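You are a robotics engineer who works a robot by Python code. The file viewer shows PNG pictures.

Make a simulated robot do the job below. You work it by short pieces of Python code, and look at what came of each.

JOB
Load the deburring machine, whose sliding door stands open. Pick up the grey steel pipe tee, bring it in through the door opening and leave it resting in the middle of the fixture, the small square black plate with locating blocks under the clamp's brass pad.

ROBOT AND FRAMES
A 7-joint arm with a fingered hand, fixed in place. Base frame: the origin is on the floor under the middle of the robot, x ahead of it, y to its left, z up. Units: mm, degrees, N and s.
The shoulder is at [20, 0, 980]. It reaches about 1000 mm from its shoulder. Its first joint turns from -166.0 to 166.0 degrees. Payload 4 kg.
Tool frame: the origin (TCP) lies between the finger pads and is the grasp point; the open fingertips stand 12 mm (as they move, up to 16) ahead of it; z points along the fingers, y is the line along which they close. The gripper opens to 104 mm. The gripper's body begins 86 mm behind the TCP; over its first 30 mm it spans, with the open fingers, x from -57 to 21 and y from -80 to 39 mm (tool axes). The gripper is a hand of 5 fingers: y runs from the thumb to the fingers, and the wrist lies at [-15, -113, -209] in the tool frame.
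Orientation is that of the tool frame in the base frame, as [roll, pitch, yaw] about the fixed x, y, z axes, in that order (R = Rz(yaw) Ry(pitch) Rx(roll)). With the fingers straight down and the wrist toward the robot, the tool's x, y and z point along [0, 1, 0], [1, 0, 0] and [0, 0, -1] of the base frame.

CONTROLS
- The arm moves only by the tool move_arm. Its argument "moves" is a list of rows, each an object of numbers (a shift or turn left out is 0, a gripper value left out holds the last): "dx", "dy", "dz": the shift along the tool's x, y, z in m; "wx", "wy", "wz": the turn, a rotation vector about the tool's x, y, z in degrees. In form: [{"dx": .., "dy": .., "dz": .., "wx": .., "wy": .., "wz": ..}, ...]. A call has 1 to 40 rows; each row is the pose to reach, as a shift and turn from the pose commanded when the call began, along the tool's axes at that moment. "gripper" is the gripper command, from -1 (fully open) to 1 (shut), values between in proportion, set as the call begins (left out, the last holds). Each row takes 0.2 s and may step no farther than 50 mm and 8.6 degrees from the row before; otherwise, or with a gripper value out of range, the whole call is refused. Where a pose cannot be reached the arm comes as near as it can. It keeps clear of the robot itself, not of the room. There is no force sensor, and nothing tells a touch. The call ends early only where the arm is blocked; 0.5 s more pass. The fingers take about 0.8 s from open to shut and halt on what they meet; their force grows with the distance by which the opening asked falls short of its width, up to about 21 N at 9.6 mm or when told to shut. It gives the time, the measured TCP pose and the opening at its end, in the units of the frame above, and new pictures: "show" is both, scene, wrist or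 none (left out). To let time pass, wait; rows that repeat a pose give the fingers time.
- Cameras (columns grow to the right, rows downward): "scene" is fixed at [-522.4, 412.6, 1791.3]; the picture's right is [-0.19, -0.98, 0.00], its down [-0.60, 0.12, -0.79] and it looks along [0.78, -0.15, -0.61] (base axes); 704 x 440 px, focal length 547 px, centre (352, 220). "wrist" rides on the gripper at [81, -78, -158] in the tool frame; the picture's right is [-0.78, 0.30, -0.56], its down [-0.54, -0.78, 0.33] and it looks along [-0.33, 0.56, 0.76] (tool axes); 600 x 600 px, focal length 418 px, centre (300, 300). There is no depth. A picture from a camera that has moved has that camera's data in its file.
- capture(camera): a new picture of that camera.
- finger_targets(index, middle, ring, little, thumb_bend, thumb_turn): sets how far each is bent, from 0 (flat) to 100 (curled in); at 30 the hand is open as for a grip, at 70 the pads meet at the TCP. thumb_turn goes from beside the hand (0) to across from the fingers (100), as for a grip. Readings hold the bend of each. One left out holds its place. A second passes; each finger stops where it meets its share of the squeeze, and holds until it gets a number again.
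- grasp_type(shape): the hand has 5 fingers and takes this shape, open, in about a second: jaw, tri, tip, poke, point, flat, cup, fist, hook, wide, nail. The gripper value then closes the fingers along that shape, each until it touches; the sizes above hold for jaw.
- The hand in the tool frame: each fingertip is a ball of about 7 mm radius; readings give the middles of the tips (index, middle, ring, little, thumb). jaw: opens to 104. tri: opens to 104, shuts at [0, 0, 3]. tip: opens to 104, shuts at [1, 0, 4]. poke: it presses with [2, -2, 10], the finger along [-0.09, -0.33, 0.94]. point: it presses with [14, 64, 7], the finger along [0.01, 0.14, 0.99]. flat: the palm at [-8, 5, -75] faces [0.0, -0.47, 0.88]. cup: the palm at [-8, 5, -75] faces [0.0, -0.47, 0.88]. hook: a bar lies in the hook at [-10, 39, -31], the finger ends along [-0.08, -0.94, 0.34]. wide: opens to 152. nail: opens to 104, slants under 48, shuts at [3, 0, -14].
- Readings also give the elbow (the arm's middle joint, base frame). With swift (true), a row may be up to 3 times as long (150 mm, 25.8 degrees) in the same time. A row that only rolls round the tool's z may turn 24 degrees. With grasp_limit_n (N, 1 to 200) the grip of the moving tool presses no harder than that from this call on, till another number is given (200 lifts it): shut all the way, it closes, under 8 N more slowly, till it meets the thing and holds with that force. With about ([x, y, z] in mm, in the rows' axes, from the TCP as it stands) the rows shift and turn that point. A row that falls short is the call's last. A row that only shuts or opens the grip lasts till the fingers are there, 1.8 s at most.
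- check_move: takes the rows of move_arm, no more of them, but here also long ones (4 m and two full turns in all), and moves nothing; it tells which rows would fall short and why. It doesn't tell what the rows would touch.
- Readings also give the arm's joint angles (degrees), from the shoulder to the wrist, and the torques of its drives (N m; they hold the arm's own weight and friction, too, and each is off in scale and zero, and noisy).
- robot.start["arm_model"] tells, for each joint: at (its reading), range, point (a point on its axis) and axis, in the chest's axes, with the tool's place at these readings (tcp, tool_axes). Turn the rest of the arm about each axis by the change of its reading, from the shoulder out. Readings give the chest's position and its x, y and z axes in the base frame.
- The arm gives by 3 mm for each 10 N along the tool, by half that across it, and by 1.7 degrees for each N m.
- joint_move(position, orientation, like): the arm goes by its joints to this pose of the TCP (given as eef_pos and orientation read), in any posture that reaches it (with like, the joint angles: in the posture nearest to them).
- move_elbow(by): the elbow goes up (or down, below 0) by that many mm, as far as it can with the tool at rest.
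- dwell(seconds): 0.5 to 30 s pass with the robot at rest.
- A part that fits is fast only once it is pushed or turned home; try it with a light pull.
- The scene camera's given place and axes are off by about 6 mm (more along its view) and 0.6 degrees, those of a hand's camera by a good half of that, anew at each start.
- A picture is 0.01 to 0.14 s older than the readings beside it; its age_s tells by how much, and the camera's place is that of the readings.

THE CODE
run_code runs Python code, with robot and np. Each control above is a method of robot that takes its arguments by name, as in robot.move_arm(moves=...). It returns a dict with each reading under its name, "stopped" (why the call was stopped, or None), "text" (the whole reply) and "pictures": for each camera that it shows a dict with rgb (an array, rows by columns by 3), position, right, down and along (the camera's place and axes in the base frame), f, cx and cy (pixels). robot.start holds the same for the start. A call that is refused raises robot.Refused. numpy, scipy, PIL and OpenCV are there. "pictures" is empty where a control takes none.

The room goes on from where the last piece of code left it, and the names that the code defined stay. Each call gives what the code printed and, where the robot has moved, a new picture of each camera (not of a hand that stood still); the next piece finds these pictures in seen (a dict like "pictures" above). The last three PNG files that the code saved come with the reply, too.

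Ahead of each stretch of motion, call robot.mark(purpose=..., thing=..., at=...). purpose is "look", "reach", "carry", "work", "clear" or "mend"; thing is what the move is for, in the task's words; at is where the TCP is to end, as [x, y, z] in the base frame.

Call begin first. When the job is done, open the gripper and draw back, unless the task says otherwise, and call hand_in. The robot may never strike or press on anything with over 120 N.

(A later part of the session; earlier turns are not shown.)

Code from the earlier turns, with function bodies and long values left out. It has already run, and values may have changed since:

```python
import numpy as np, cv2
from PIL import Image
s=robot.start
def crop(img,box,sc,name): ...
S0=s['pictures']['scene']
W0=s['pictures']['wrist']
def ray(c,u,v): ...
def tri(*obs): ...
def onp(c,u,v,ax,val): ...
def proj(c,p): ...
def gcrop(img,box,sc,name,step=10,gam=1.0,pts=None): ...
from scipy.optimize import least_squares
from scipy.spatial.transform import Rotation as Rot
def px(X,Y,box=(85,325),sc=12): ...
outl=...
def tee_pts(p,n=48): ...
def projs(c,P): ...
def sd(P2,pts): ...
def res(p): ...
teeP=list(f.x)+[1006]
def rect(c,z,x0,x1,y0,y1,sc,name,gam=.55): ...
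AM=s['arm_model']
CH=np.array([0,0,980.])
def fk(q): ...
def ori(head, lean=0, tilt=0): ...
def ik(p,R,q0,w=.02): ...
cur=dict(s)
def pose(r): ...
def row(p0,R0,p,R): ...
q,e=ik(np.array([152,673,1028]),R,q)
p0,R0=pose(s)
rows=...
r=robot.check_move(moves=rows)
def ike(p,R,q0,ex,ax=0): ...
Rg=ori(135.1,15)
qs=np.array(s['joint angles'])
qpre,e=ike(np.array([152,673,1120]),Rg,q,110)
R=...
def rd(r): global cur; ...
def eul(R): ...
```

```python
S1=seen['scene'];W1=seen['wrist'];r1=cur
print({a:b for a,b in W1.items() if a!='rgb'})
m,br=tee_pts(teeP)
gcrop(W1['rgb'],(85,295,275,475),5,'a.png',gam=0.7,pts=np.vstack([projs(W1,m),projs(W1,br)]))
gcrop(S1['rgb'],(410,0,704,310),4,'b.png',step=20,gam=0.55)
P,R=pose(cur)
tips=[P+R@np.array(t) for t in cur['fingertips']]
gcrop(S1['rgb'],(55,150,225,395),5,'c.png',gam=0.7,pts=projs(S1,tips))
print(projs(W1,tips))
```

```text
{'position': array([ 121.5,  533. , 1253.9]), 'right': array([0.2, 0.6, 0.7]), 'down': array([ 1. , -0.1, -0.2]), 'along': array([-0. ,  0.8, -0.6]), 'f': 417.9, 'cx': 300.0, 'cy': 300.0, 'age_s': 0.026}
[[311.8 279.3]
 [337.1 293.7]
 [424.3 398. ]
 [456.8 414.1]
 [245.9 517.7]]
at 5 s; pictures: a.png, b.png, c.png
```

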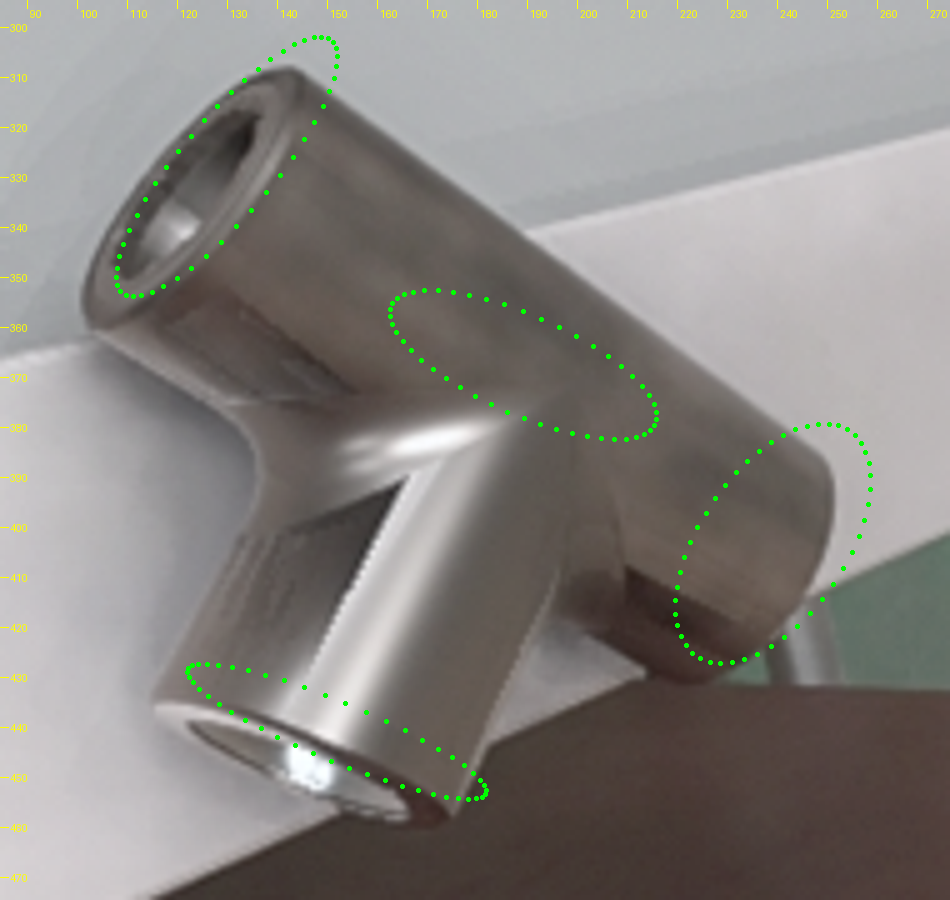

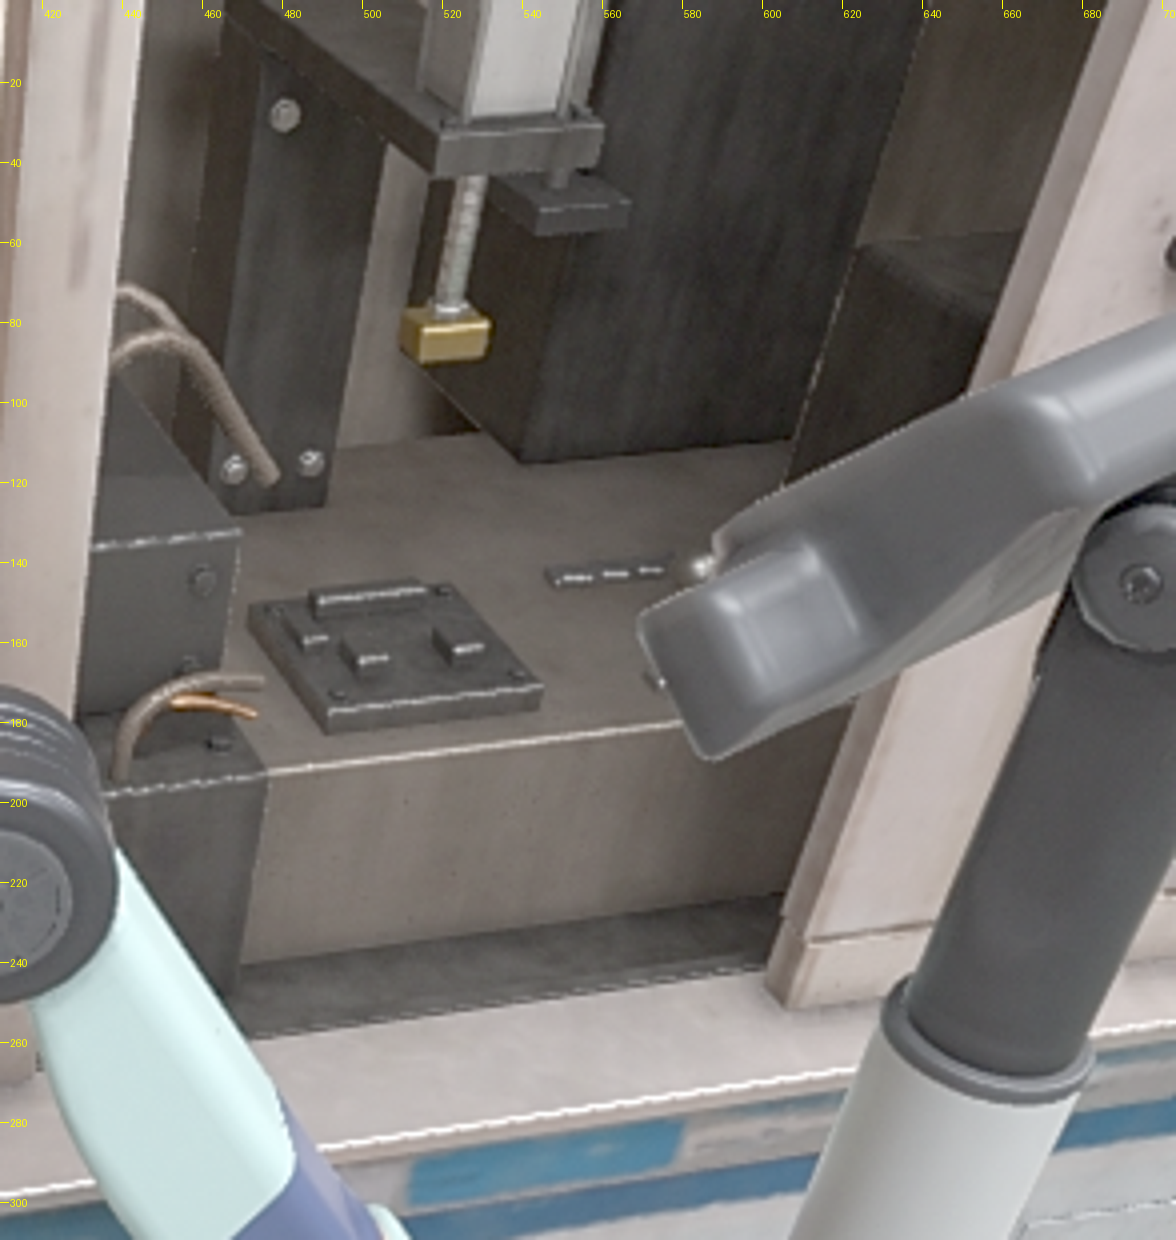

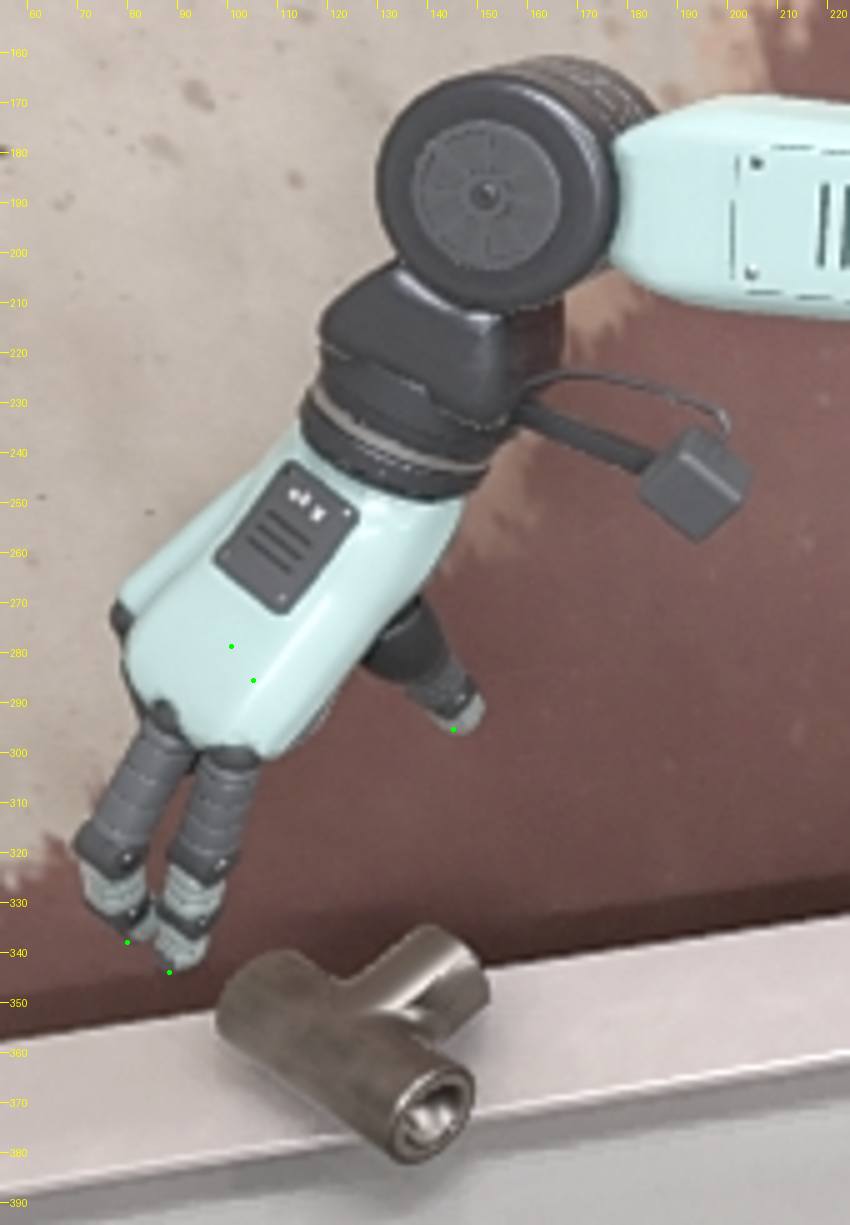

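```python
def multi(items,name):
    ims=[]
    for img,box,sc,pts,step in items:
        gcrop(img,box,sc,'tmp_.jpg',step=step,gam=0.7,pts=pts);ims.append(Image.open('tmp_.jpg').copy())
    W=sum(i.width for i in ims);H=max(i.height for i in ims);o=Image.new('RGB',(W,H));x=0
    for i in ims:o.paste(i,(x,0));x+=i.width
    o.save(name)
def tipsw(r):
    P,R=pose(r);return np.array([P+R@np.array(t) for t in r['fingertips']])
def circ(c,p,rad=7):
    uv=proj(c,p);rr=rad*c['f']/np.linalg.norm(p-c['position']);t=np.linspace(0,6.28,16,endpoint=False)
    return np.stack([uv[0]+rr*np.cos(t),uv[1]+rr*np.sin(t)],1)
def circs(c,r,idx=(0,1,4)): return np.vstack([circ(c,tipsw(r)[i]) for i in idx])
multi([(S1['rgb'],(65,315,105,355),12,circs(S1,r1),5),(S1['rgb'],(125,270,165,310),12,circs(S1,r1),5),(S0['rgb'],(305,260,345,300),12,circs(S0,s),5)],'a.png')
multi([(W1['rgb'],(285,230,385,330),7,circs(W1,r1),10),(W1['rgb'],(210,470,310,570),7,circs(W1,r1),10)],'b.png')
P,R,pts,axs=fk(cur['joint angles']);print(P,pts,axs*100)
mk=[pts[5]+k*axs[5] for k in range(-50,51,10)]+[pts[3]+k*axs[3] for k in range(-60,61,10)]+[pts[1]+k*axs[1] for k in range(-70,71,10)]
gcrop(S1['rgb'],(120,140,570,440),3,'c.png',gam=0.7,step=20,pts=projs(S1,mk))
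```

```text
[ 152.   673.4 1120. ] [[  20.     0.   790. ]
 [  20.     0.   980. ]
 [  47.8   59.3 1073.3]
 [ 112.8  197.9 1290.9]
 [ 141.9  315.4 1302.1]
 [ 203.9  565.1 1326.1]
 [ 184.4  605.1 1272. ]] [[   0.     0.  -100. ]
 [ -90.6   42.4    0. ]
 [  24.4   52.1   81.8]
 [ -96.4   22.5   14.4]
 [  24.    96.6    9.3]
 [ -87.8   17.5   44.6]
 [ -27.8   57.2  -77.2]]
at 5 s; pictures: a.png, b.png, c.png
```

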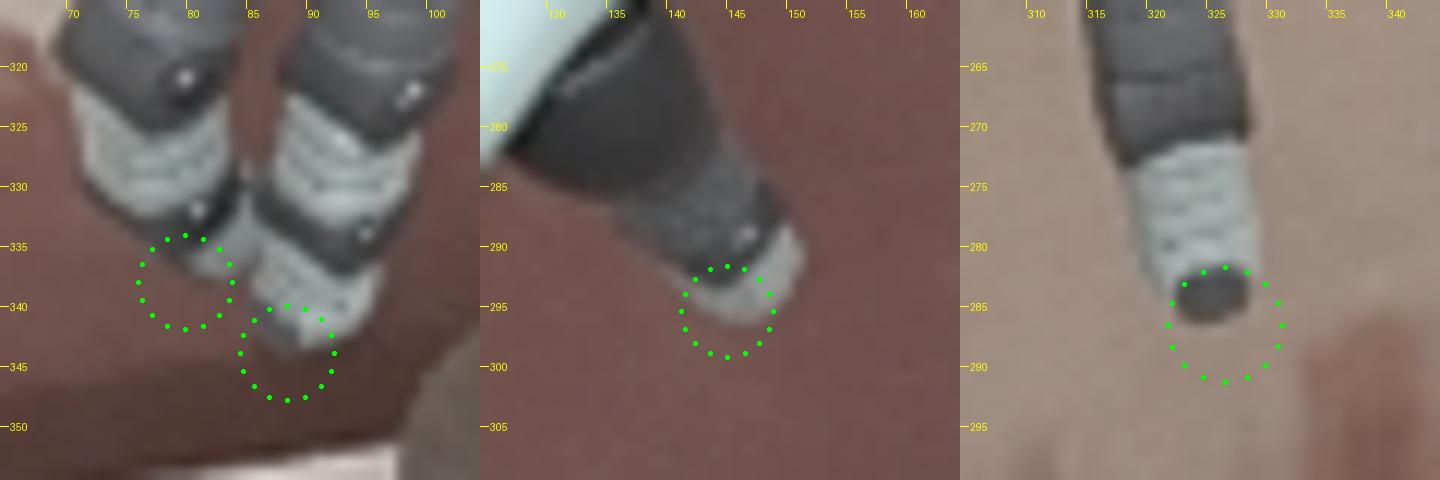

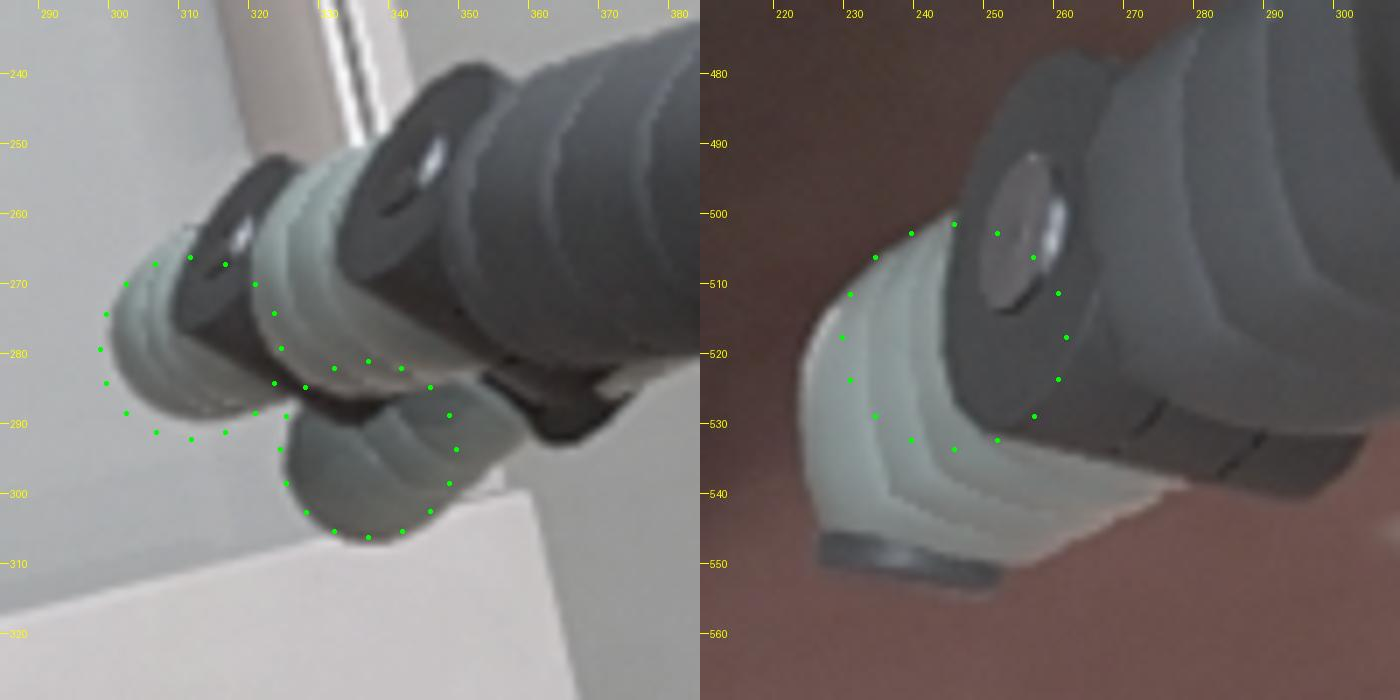

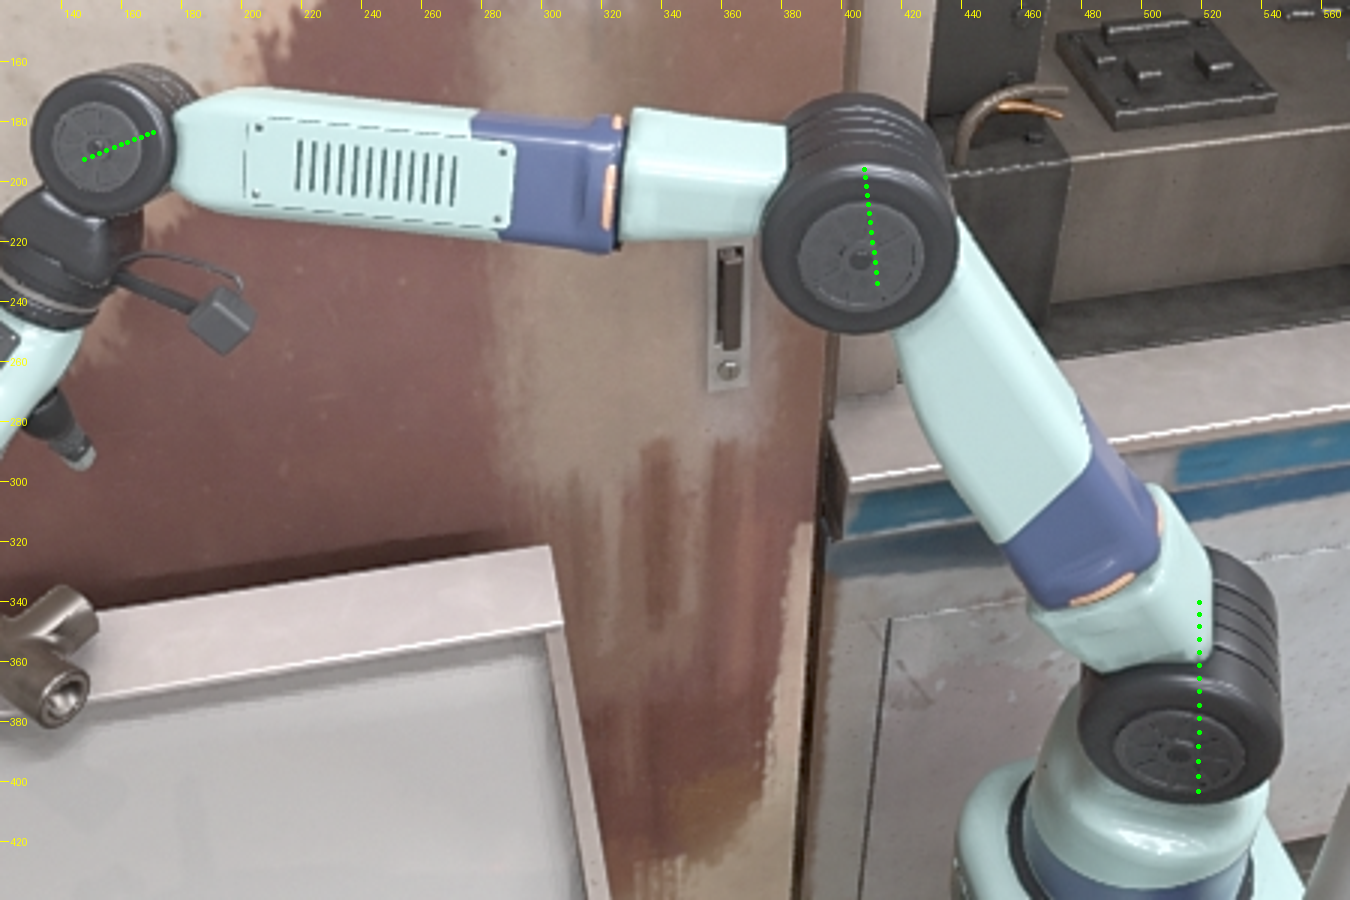

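```python
outW=[px(*p,box=(85,295),sc=5) for p in [(290,66),(255,73),(200,115),(140,185),(98,250),(82,300),(88,328),(150,368),(215,405),(240,535),(195,625),(153,708),(175,735),(250,778),(340,813),(410,829),(445,823),(490,745),(540,625),(600,640),(650,675),(690,685),(740,668),(790,620),(825,550),(835,495),(822,460),(700,368),(540,245),(400,143)]]
def camc(c,d,k):
    Rc=np.array([c['right'],c['down'],c['along']]).T
    R2=Rc@Rot.from_rotvec(np.radians(d[3:6])).as_matrix()
    o=dict(c);o.update(position=np.array(c['position'])+Rc@d[:3],right=R2[:,0],down=R2[:,1],along=R2[:,2]);return o
feat={'cc':[('S',302.3,321.6),('W0',164.2,336.8)],'ci':[('S',307,348.3),('W0',129.8,397)],'lock':[('S',362.3,263),('W0',323.8,315.8)],
 'lp1':[('S',355.4,270),('W0',305.6,312)],'lp2':[('S',369,268.6),('W0',324,325)],'sill':[('S',402.7,299.3),('W0',323,386)],'door':[('S',416.2,345.8),('W0',283,404.7)]}
fn=list(feat)
CM={'S':S0,'W0':W0,'W1':W1}
X0=np.array([tri(*[(CM[a],u,v) for a,u,v in feat[k]])[0] for k in fn])
# rim edge points (inner = toward the robot, outer = toward the cabinet)
rim={'in':[('S',85,383),('S',165,370.3),('S',307,348.3),('W0',129.8,397),('W0',79.5,370.3),('W1',85,366.5),('W1',274.5,320.5),('W1',360,299.7)],
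     'out':[('S',85,353.5),('S',164.5,341.6),('S',302.3,321.6),('W0',164.2,336.8),('W0',79.5,287),('W1',115,474.5),('W1',274.5,401),('W1',373,355)]}
caps=[(r1,5,151.5,188.5),(r1,3,406.5,226.3),(r1,1,512.7,390.5),(s,1,496,383.5)]
tipS=[(r1,0,90.5,339.8),(r1,4,147,292),(s,4,324.5,281.7),(r1,1,82.5,334)]
tipW=[(r1,0,313,277),(r1,1,337.5,294.8)]
def unpack(x): return x[:6],x[6:12],x[12:19],x[19:22],x[22:25],x[25:].reshape(-1,3)
def resB(x):
    ds,dw,T,rm,cp,X=unpack(x);C={'S':camc(S0,ds,0),'W0':camc(W0,dw,0),'W1':camc(W1,dw,0)}
    o=[ds/[5,5,12,.5,.5,.5],dw/[2.5,2.5,4,.3,.3,.3]]
    for k,p in zip(fn,X):
        for a,u,v in feat[k]:o.append((proj(C[a],p)-[u,v])/.7)
    for j,k in enumerate(('in','out')):
        for a,u,v in rim[k]:
            oo,d=ray(C[a],u,v);p=oo+d*(T[6]-oo[2])/d[2]
            o.append([(p[0]-rm[j]-rm[2]*(p[1]-600)/1000)/(1.5 if a=='S' else .8)])
    o.append([(X[0][2]-T[6])/1,(X[1][2]-T[6])/1.5])
    m,br=tee_pts(T)
    o.append(np.minimum(sd(projs(C['S'],m),outl),sd(projs(C['S'],br),outl))/.6)
    o.append(np.minimum(sd(projs(C['W1'],m),outW),sd(projs(C['W1'],br),outW))/1.)
    for r,j,u,v in caps:
        _,_,pts,axs=fk(r['joint angles']);o.append((proj(C['S'],pts[j]+axs[j]*cp[{5:0,3:1,1:2}[j]])-[u,v])/1.2)
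    for r,j,u,v in tipS:o.append((proj(C['S'],tipsw(r)[j])-[u,v])/1.2)
    for r,j,u,v in tipW:o.append((proj(C['W1'],tipsw(r)[j])-[u,v])/2.)
    o.append((cp-[35,45,45])/8)
    return np.concatenate([np.ravel(a) for a in o])
x0=np.r_[np.zeros(12),teeP,120,184,0,35,45,45,X0.ravel()]
fB=least_squares(resB,x0,x_scale='jac',loss='soft_l1')
ds,dw,T,rm,cp,X=unpack(fB.x)
np.set_printoptions(precision=2)
print(ds,dw,T,np.degrees(T[2]),rm,cp,X,sep='\n');print(fB.fun.round(1))
cov=np.linalg.inv(fB.jac.T@fB.jac);print(np.sqrt(np.diag(cov))[:19])
Sc=camc(S1,ds,0);W1c=camc(W1,dw,0)
m,br=tee_pts(T)
gcrop(W1['rgb'],(85,295,275,475),5,'a.png',gam=0.7,pts=np.vstack([projs(W1c,m),projs(W1c,br)]))
```

```text
[  2.14   3.3  -18.17   0.06   0.19  -0.13]
[-0.92  0.16  4.37 -0.07  0.14 -0.  ]
[144.76 688.42   0.79  93.91  49.76  18.6  990.13]
45.13298722020835
[125.69 191.56  -1.91]
[36.97 43.48 53.2 ]
[[ 191.04  364.1   990.22]
 [ 125.98  363.81  989.75]
 [ 294.01  223.49 1028.71]
 [ 299.34  236.8  1006.76]
 [ 299.34  207.05 1005.84]
 [ 267.42  137.06  930.14]
 [ 299.92   80.25  721.91]]
[ 0.4  0.7 -1.5  0.1  0.4 -0.3 -0.4  0.1  1.1 -0.2  0.5 -0.   0.5  0.2 -0.1 -0.2  0.2 -0.6 -0.2  0.1 -0.1  0.2  0.1 -0.   0.1 -0.1 -0.1  0.   0.1 -0.2 -0.1
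  0.  -0.2  0.3  0.2 -0.  -0.1  0.1  0.1 -0.  -1.5 -1.1 -1.1 -0.2  1.4  0.4  0.2 -0.  -0.3  0.1 -0.3 -1.2  0.5  1.   0.6 -0.7  0.1 -0.3 -0.1  0.  -0.1  0.1
 -0.   0.1  0.6  0.3 -0.2 -0.1  0.1  0.7 -0.4 -0.2 -0.2 -0.5 -1.2 -0.5  0.   0.2 -0.1  0.2 -0.9 -1.   0.1  0.3  0.1 -0.4 -0.6 -1.  -0.5 -0.2 -0.2 -0.   0.4
  0.6  0.5  0.1  0.2 -0.3  0.1  0.4 -0.   0.3 -0.7 -1.   0.3  0.8  0.6  0.  -0.6  1.  -0.  -0.3  0.5 -0.4 -0.  -0.  -0.5 -0.2 -0.2 -0.   0.9  0.8  0.5  1.
  0.2  0.1 -0.3 -0.   0.6  0.2 -0.4 -0.3 -1.2  0.2 -0.6  1.4 -0.6 -0.3 -0.1  0.6  0.5 -1.   0.2 -0.2  1. ]
[3.59 4.27 2.57 0.25 0.21 0.15 1.15 1.25 1.65 0.24 0.22 0.19 0.64 1.06 0.01 0.76 0.43 0.17 1.7 ]
at 5 s; pictures: a.png
```

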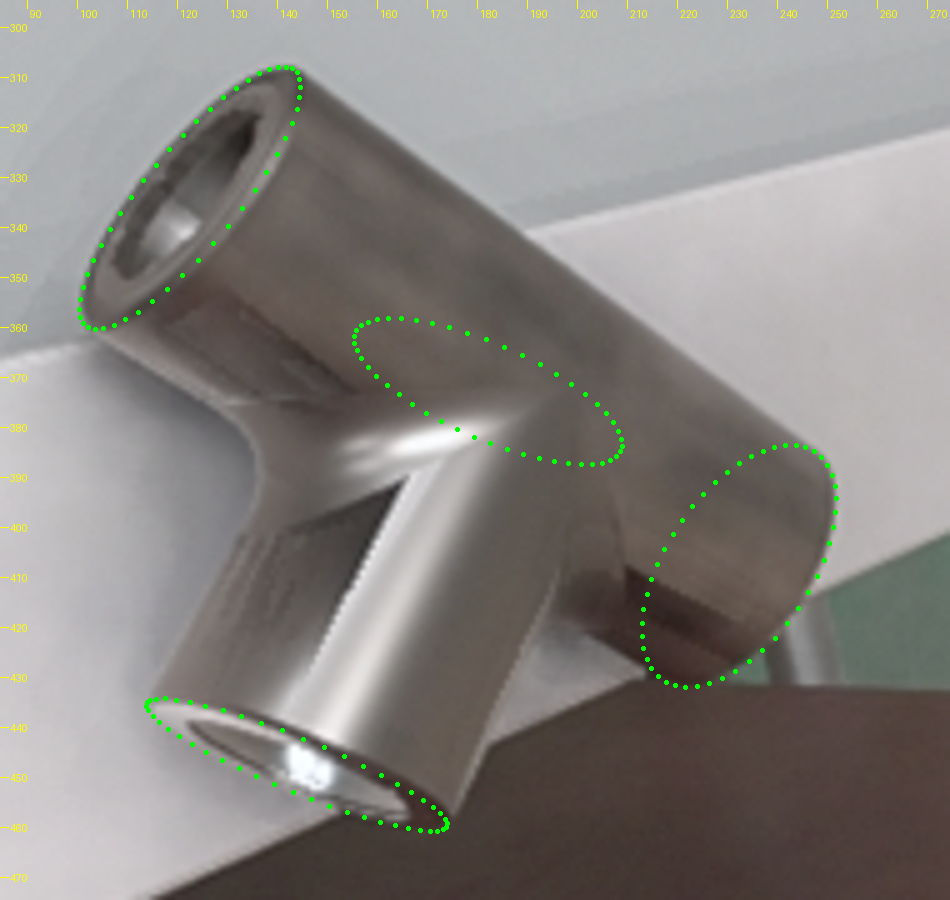

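```python
np.set_printoptions(precision=1)
gcrop(S1['rgb'],(460,135,555,190),14,'a.png',step=5,gam=0.5)
print('door L',onp(Sc,418.5,268.5,2,930),'door R',onp(Sc,606,251,2,930),onp(Sc,601,244,2,930),'sill inner',onp(Sc,473,259,2,930))
for z in (930,960,990,1020):
    c=[onp(Sc,*uv,2,z) for uv in((472,151),(522.5,145.3),(545,171),(491.5,177))];cc=np.mean(c,0)
    zt=onp(Sc,490.8,182.3,0,c[3][0])[2]
    print('plate z',z,c,'centre',cc,'table z',zt)
    print('   pad front-bottom',[onp(Sc,*uv,0,cc[0]-18) for uv in((513.5,90),(530.5,88.5))])
    print('   beam front-bottom',[onp(Sc,*uv,0,cc[0]-45) for uv in((517.5,43.5),(558.5,40.5))],' sensor',onp(Sc,543,58,0,cc[0]-20),onp(Sc,566,56,0,cc[0]-20))
    e=onp(Sc,476,192.5,2,zt);print('   table edge',e,'floor',onp(Sc,470,240,0,e[0]))
    b=onp(Sc,464,167,2,zt);print('   box',b,onp(Sc,469.5,132.3,0,b[0]))
```

```text
door L [357.   73.9 930. ] door R [ 330.3 -393.1  930. ] [ 356.7 -395.7  930. ] sill inner [364.3 -63.8 930. ]
plate z 930 [array([ 845. , -246.7,  930. ]), array([ 848.4, -417.7,  930. ]), array([ 694.1, -416.8,  930. ]), array([ 693.5, -248.2,  930. ])] centre [ 770.2 -332.4  930. ] table z 911.4
   pad front-bottom [array([ 752.3, -296.2, 1170.2]), array([ 752.3, -346.2, 1170.5])]
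   beam front-bottom [array([ 725.3, -267.2, 1310.5]), array([ 725.3, -380. , 1310.8])]  sensor [ 750.3 -362.3 1256.4] [ 750.3 -428.6 1257.2]
   table edge [ 652.  -187.   911.4] floor [ 652.  -194.3  734.2]
   box [ 788.3 -201.7  911.4] [ 788.3 -202.5 1030.4]
plate z 960 [array([ 797.3, -223.9,  960. ]), array([ 800.6, -389. ,  960. ]), array([ 651.6, -388.2,  960. ]), array([ 651. , -225.4,  960. ])] centre [ 725.1 -306.6  960. ] table z 942.0
   pad front-bottom [array([ 707.1, -271.3, 1192.3]), array([ 707.1, -319.7, 1192.5])]
   beam front-bottom [array([ 680.1, -242.9, 1327.9]), array([ 680.1, -351.6, 1328.3])]  sensor [ 705.1 -335.1 1275.4] [ 705.1 -399.1 1276.2]
   table edge [ 611.  -166.3  942. ] floor [ 611.  -173.3  770.8]
   box [ 742.6 -180.5  942. ] [ 742.6 -181.3 1056.9]
plate z 990 [array([ 749.5, -201.1,  990. ]), array([ 752.7, -360.4,  990. ]), array([ 609.1, -359.6,  990. ]), array([ 608.5, -202.6,  990. ])] centre [ 680.  -280.9  990. ] table z 972.7
   pad front-bottom [array([ 661.9, -246.5, 1214.3]), array([ 661.9, -293.1, 1214.5])]
   beam front-bottom [array([ 634.9, -218.5, 1345.4]), array([ 634.9, -323.3, 1345.8])]  sensor [ 659.9 -307.9 1294.5] [ 659.9 -369.6 1295.2]
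   table edge [ 569.9 -145.6  972.7] floor [ 569.9 -152.3  807.6]
   box [ 696.8 -159.3  972.7] [ 696.8 -160.  1083.4]
plate z 1020 [array([ 701.8, -178.4, 1020. ]), array([ 704.9, -331.7, 1020. ]), array([ 566.5, -330.9, 1020. ]), array([ 566. , -179.7, 1020. ])] centre [ 634.8 -255.2 1020. ] table z 1003.3
   pad front-bottom [array([ 616.8, -221.7, 1236.3]), array([ 616.8, -266.5, 1236.5])]
   beam front-bottom [array([ 589.8, -194.2, 1362.9]), array([ 589.8, -294.9, 1363.2])]  sensor [ 614.8 -280.7 1313.5] [ 614.8 -340.1 1314.2]
   table edge [ 528.8 -124.9 1003.3] floor [ 528.8 -131.4  844.4]
   box [ 651.  -138.1 1003.3] [ 651.  -138.8 1110. ]
at 5 s; pictures: a.png
```

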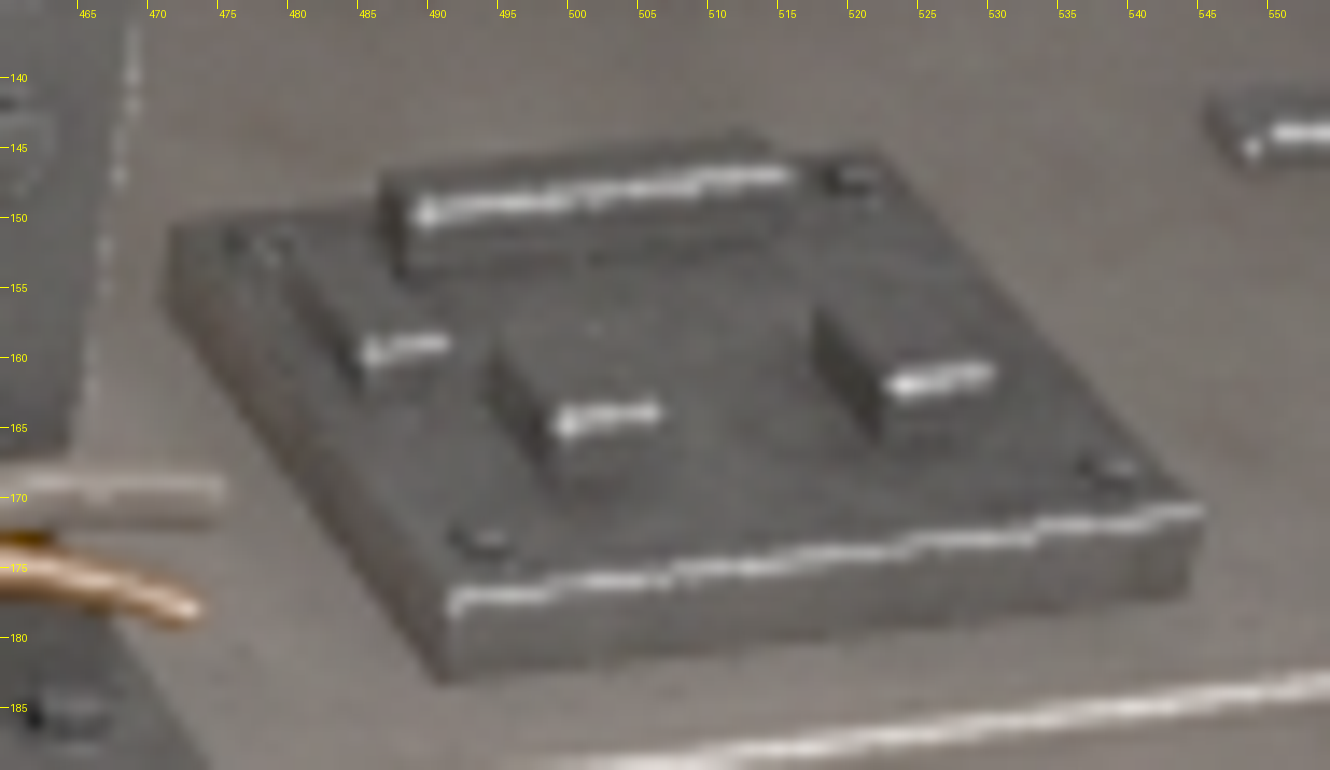

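```python
from scipy.spatial.transform import Slerp
cmd=(np.array([152,673,1120.]),Rg.copy())
def line(p,R,n,frm=None,ease=True):
    p0,R0=frm or cmd;sl=Slerp([0,1],Rot.from_matrix([R0,R]));o=[]
    for i in range(1,n+1):
        t=i/n
        if ease:t=.5*t+.5*(1-np.cos(np.pi*t))/2
        o.append((p0*(1-t)+np.array(p,float)*t,sl(t).as_matrix()))
    return o
def go(path,**kw):
    global cmd
    rows=[row(cmd[0],cmd[1],p,R) for p,R in path]
    r=robot.move_arm(moves=rows,**kw)
    cmd=(np.array(path[-1][0],float),path[-1][1].copy())
    rd(r)
    if r['stopped'] or np.linalg.norm(np.array(r['eef_pos'])-cmd[0])>4:print('!!',r['text'])
    return r
bdir=np.array([np.sin(T[2]),-np.cos(T[2]),0])
pg=np.array([T[0],T[1],1018.5])+bdir*15
print(pg)
robot.mark(purpose='reach',thing='grey steel pipe tee',at=[float(a) for a in pg])
pm=pg+[0,0,45]
r=go(line(pm,Rg,2,ease=False)+[(pg+[0,0,z],Rg) for z in(22,7,0)])
r2=r
```

```text
[ 155.4  677.8 1018.5]
{'stopped': None, 'time_s': 6.1, 'eef_pos': [155.1, 677.2, 1018.9], 'orientation': [180.0, 15.0, -135.2], 'opening': 102.2, 'bend': [31.0, 30.0, 95.0, 96.0, 30.0, 97.0], 'fingertips': [[8.2, 57.6, 3.8], [-9.1, 59.5, 3.4], [-24.8, -6.3, -55.6], [-36.1, -8.1, -61.4], [-0.1, -59.7, 1.8]], 'joint angles': [-62.4, 37.0, 16.8, 63.2, 19.8, 52.3, -74.8], 'joint torques': [0.57, -21.98, 1.61, -9.08, 0.55, -0.47, 0.08], 'elbow': [126.3, 205.6, 1283.5]}
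at 6 s; pictures: scene, wrist
```

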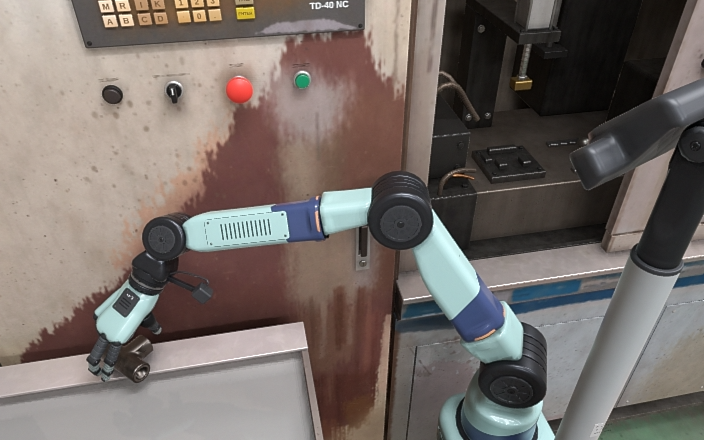

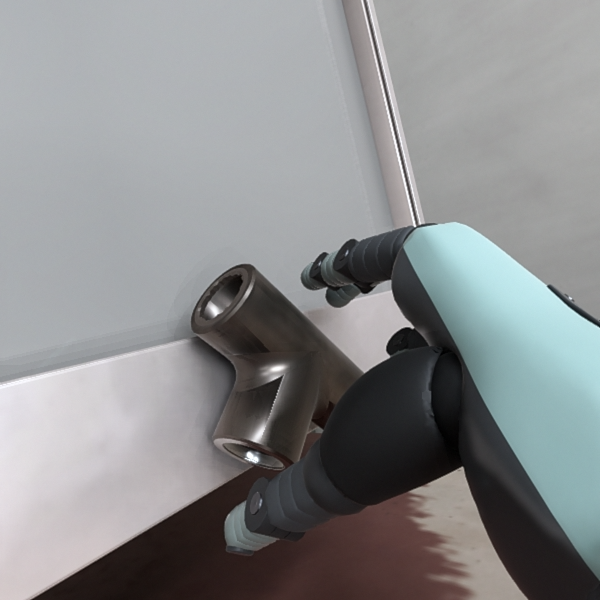

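```python
S2=seen['scene'];W2=seen['wrist'];W2c=camc(W2,dw,0)
m,br=tee_pts(T)
gcrop(W2['rgb'],(175,245,385,485),4,'a.png',gam=0.7,pts=np.vstack([projs(W2c,m),projs(W2c,br)]))
gcrop(S2['rgb'],(75,300,175,395),9,'b.png',gam=0.7,pts=circs(Sc,r2))
print(tipsw(r2))
```

```text
[[ 109.6  713.2 1013.1]
 [ 120.   726.2 1018. ]
 [ 166.3  679.5 1079. ]
 [ 174.3  684.8 1087.6]
 [ 197.6  635.2 1017.2]]
at 6 s; pictures: a.png, b.png
```

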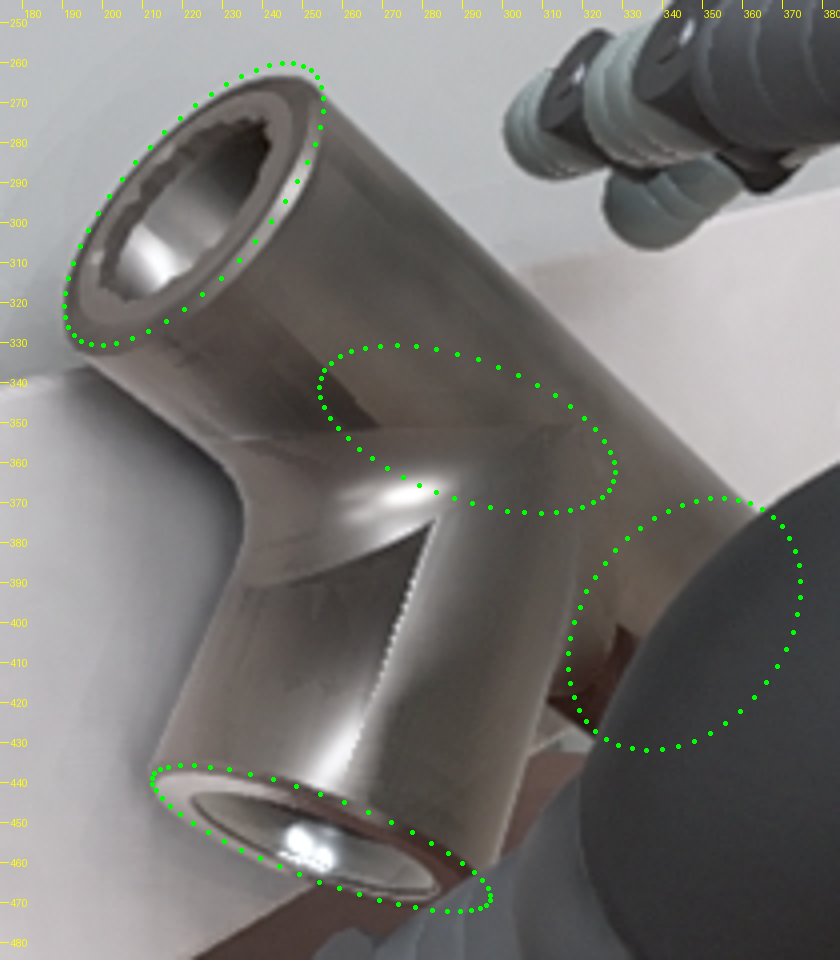

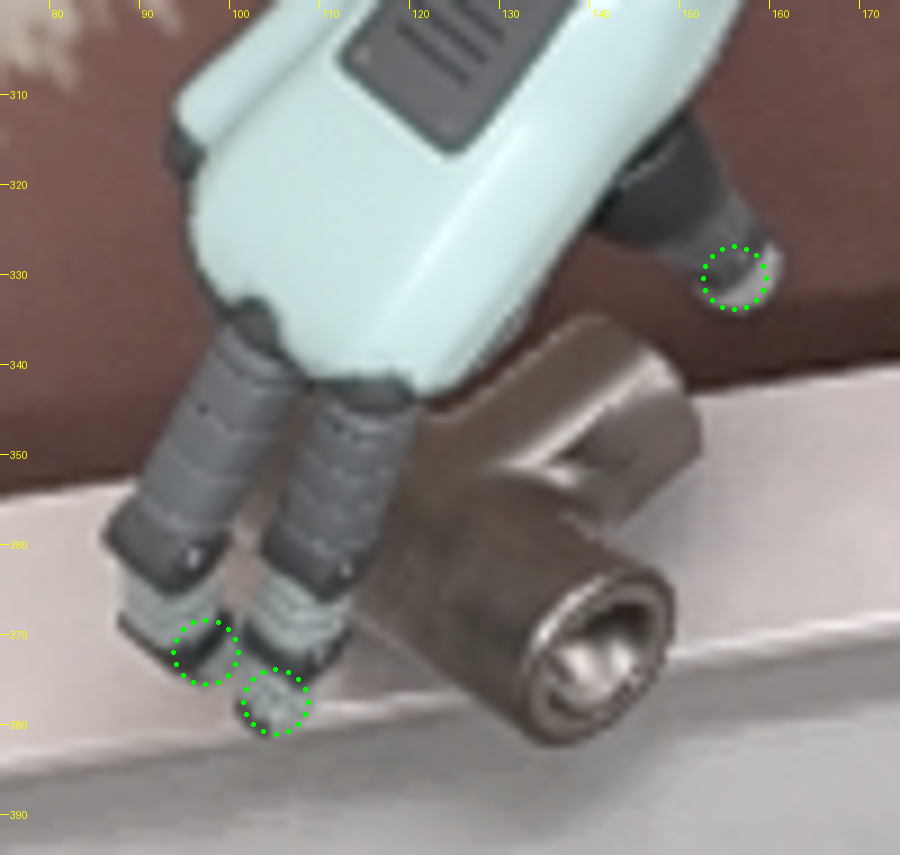

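```python
r3=go([cmd],gripper=1)
print(tipsw(r3))
```

```text
{'stopped': None, 'time_s': 8.4, 'eef_pos': [155.1, 677.2, 1017.9], 'orientation': [179.9, 15.0, -135.2], 'opening': 34.1, 'bend': [57.0, 62.0, 99.0, 100.0, 62.0, 100.0], 'fingertips': [[8.1, 24.5, 2.7], [-9.6, 20.2, 1.3], [-25.8, -7.5, -61.1], [-35.3, -7.9, -67.1], [2.4, -8.1, -1.6]], 'joint angles': [-62.3, 37.0, 16.9, 63.4, 19.9, 52.1, -74.9], 'joint torques': [1.41, -22.83, 1.27, -9.86, 0.43, -0.63, 0.02], 'elbow': [124.1, 202.5, 1283.5]}
[[ 132.8  689.6 1013.2]
 [ 147.7  698.3 1019.2]
 [ 166.9  678.2 1083.6]
 [ 172.6  683.3 1091.8]
 [ 158.9  669.5 1018.8]]
at 8 s; pictures: scene, wrist
```

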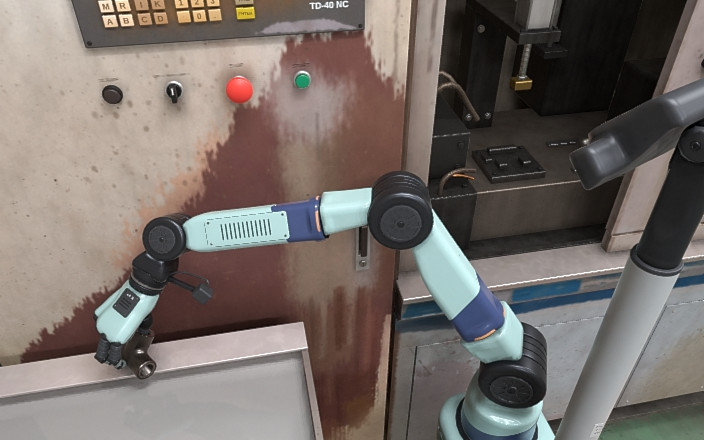

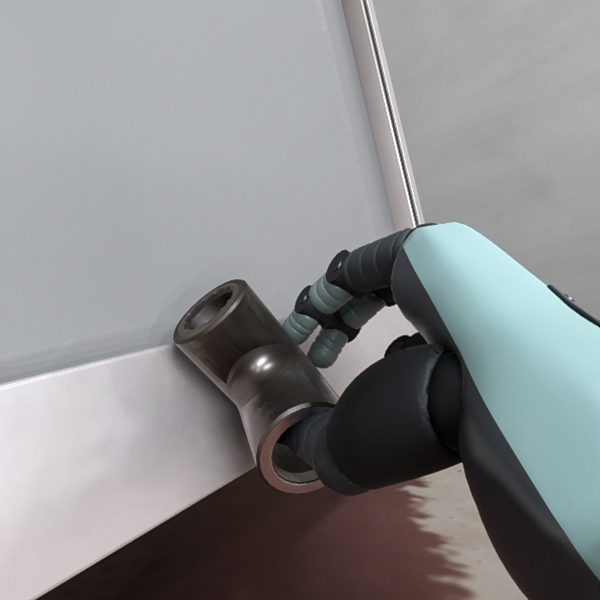

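```python
S3=seen['scene'];W3=seen['wrist'];W3c=camc(W3,dw,0)
gcrop(W3['rgb'],(160,245,400,505),4,'a.png',gam=0.6)
gcrop(S3['rgb'],(80,300,180,395),9,'b.png',gam=0.6,pts=circs(Sc,r3))
```

```text
at 8 s; pictures: a.png, b.png
```

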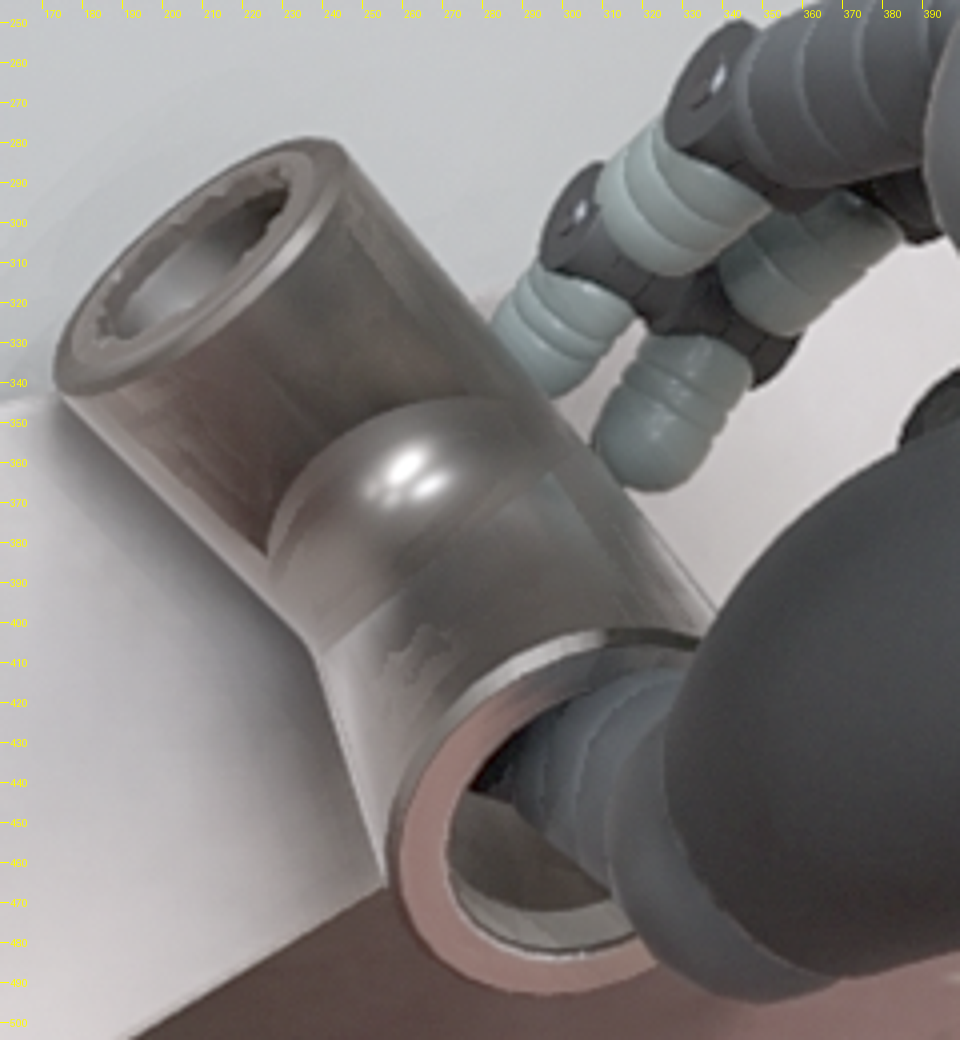

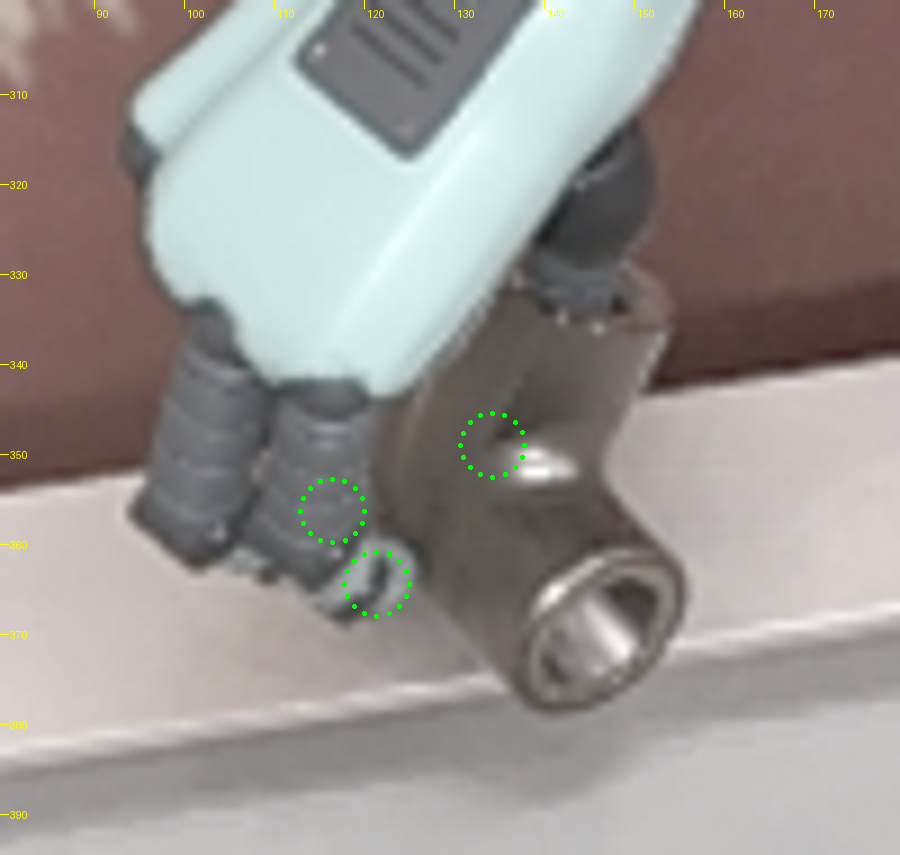

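```python
L,B,RR=T[3],T[4],T[5]
def tee6(c,Rt,n=64,rr=None):
    # Rt columns: run axis a, branch b, third
    rr=rr or RR
    a,b,e=Rt.T;t=np.linspace(0,2*np.pi,n,endpoint=False)[:,None]
    m=np.vstack([c+sg*a*L/2+rr*(np.cos(t)*b+np.sin(t)*e) for sg in(1,-1)])
    br=np.vstack([c+k*b*B+rr*(np.cos(t)*a+np.sin(t)*e) for k in(0,1)])
    return m,br
def Rtee(yaw,pit,rol):
    # yaw: azimuth of branch; pit: branch elevation; rol: about the branch
    M=Rot.from_euler('ZYX',[yaw,-pit,rol],degrees=True).as_matrix()
    return np.array([M[:,1],M[:,0],-M[:,2]]).T
def fit6(obs,x0,rings=()):
    def r(x):
        m,br=tee6(x[:3],Rtee(*x[3:]));o=[]
        for c,pts,w in obs:o.append(np.minimum(sd(projs(c,m),pts),sd(projs(c,br),pts))*w)
        for c,which,pts,w in rings:
            n=len(m)//2;ring={'m+':m[:n],'m-':m[n:],'b':br[n:]}[which];o.append(sd(projs(c,ring),pts)*w)
        return np.concatenate(o)
    f=least_squares(r,x0,loss='soft_l1');return f.x,f.fun
o3=[px(*p,box=(160,245),sc=4) for p in [(53,370),(70,320),(130,245),(200,185),(270,146),(315,137),(347,155),(450,280),(560,420),(710,600),(65,405),(180,520),(290,630),(330,700),(380,870),(410,930),(470,975),(550,995),(640,980)]]
ring3=[px(*p,box=(160,245),sc=4) for p in [(385,850),(410,760),(470,690),(550,642),(630,627),(700,637)]]
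s3=[px(*p,box=(80,300),sc=9) for p in [(668,310),(660,350),(615,440),(640,525),(680,565),(687,600),(660,660),(610,700),(555,713),(520,690),(460,620),(645,275)]]
x3,e=fit6([(W3c,o3,1),(Sc,s3,1)],[155,675,1009,-40,40,0],rings=[(W3c,'b',ring3,1)])
print(x3,e)
m,br=tee6(x3[:3],Rtee(*x3[3:]))
gcrop(W3['rgb'],(160,245,400,505),4,'a.png',gam=0.6,pts=np.vstack([projs(W3c,m),projs(W3c,br)]))
P,R=pose(r3);Rt=Rtee(*x3[3:])
print('tee in tool',R.T@(x3[:3]-P),(R.T@Rt*100))
print('tips in tee (a,b,e)',(tipsw(r3)-x3[:3])@Rt)
```

```text
[ 154.4  673.8 1009.3  -55.9   49.3    1.3] [-1.5 -0.6  0.2  0.6  0.2 -0.2  1.1  1.  -0.2  0.   1.1  1.1  1.2 -0.1  0.9 -0.5 -1.8 -0.6  0.8 -1.   0.1  0.1 -0.3 -0.  -0.3  0.  -0.  -0.4 -0.9 -1.  -0.6
  0.3  0.5 -0.  -0.  -0.3 -0. ]
tee in tool [ 5.  -1.9  7.6] [[-95.6  -7.9  28.3]
 [-16.9 -64.  -75. ]
 [ 24.1 -76.4  59.8]]
tips in tee (a,b,e) [[ -8.6 -13.4 -21.8]
 [  8.7  -8.2 -24.5]
 [ 13.9  58.5 -45.6]
 [ 21.6  64.1 -51.6]
 [  1.3  11.2  -1.6]]
at 8 s; pictures: a.png
```

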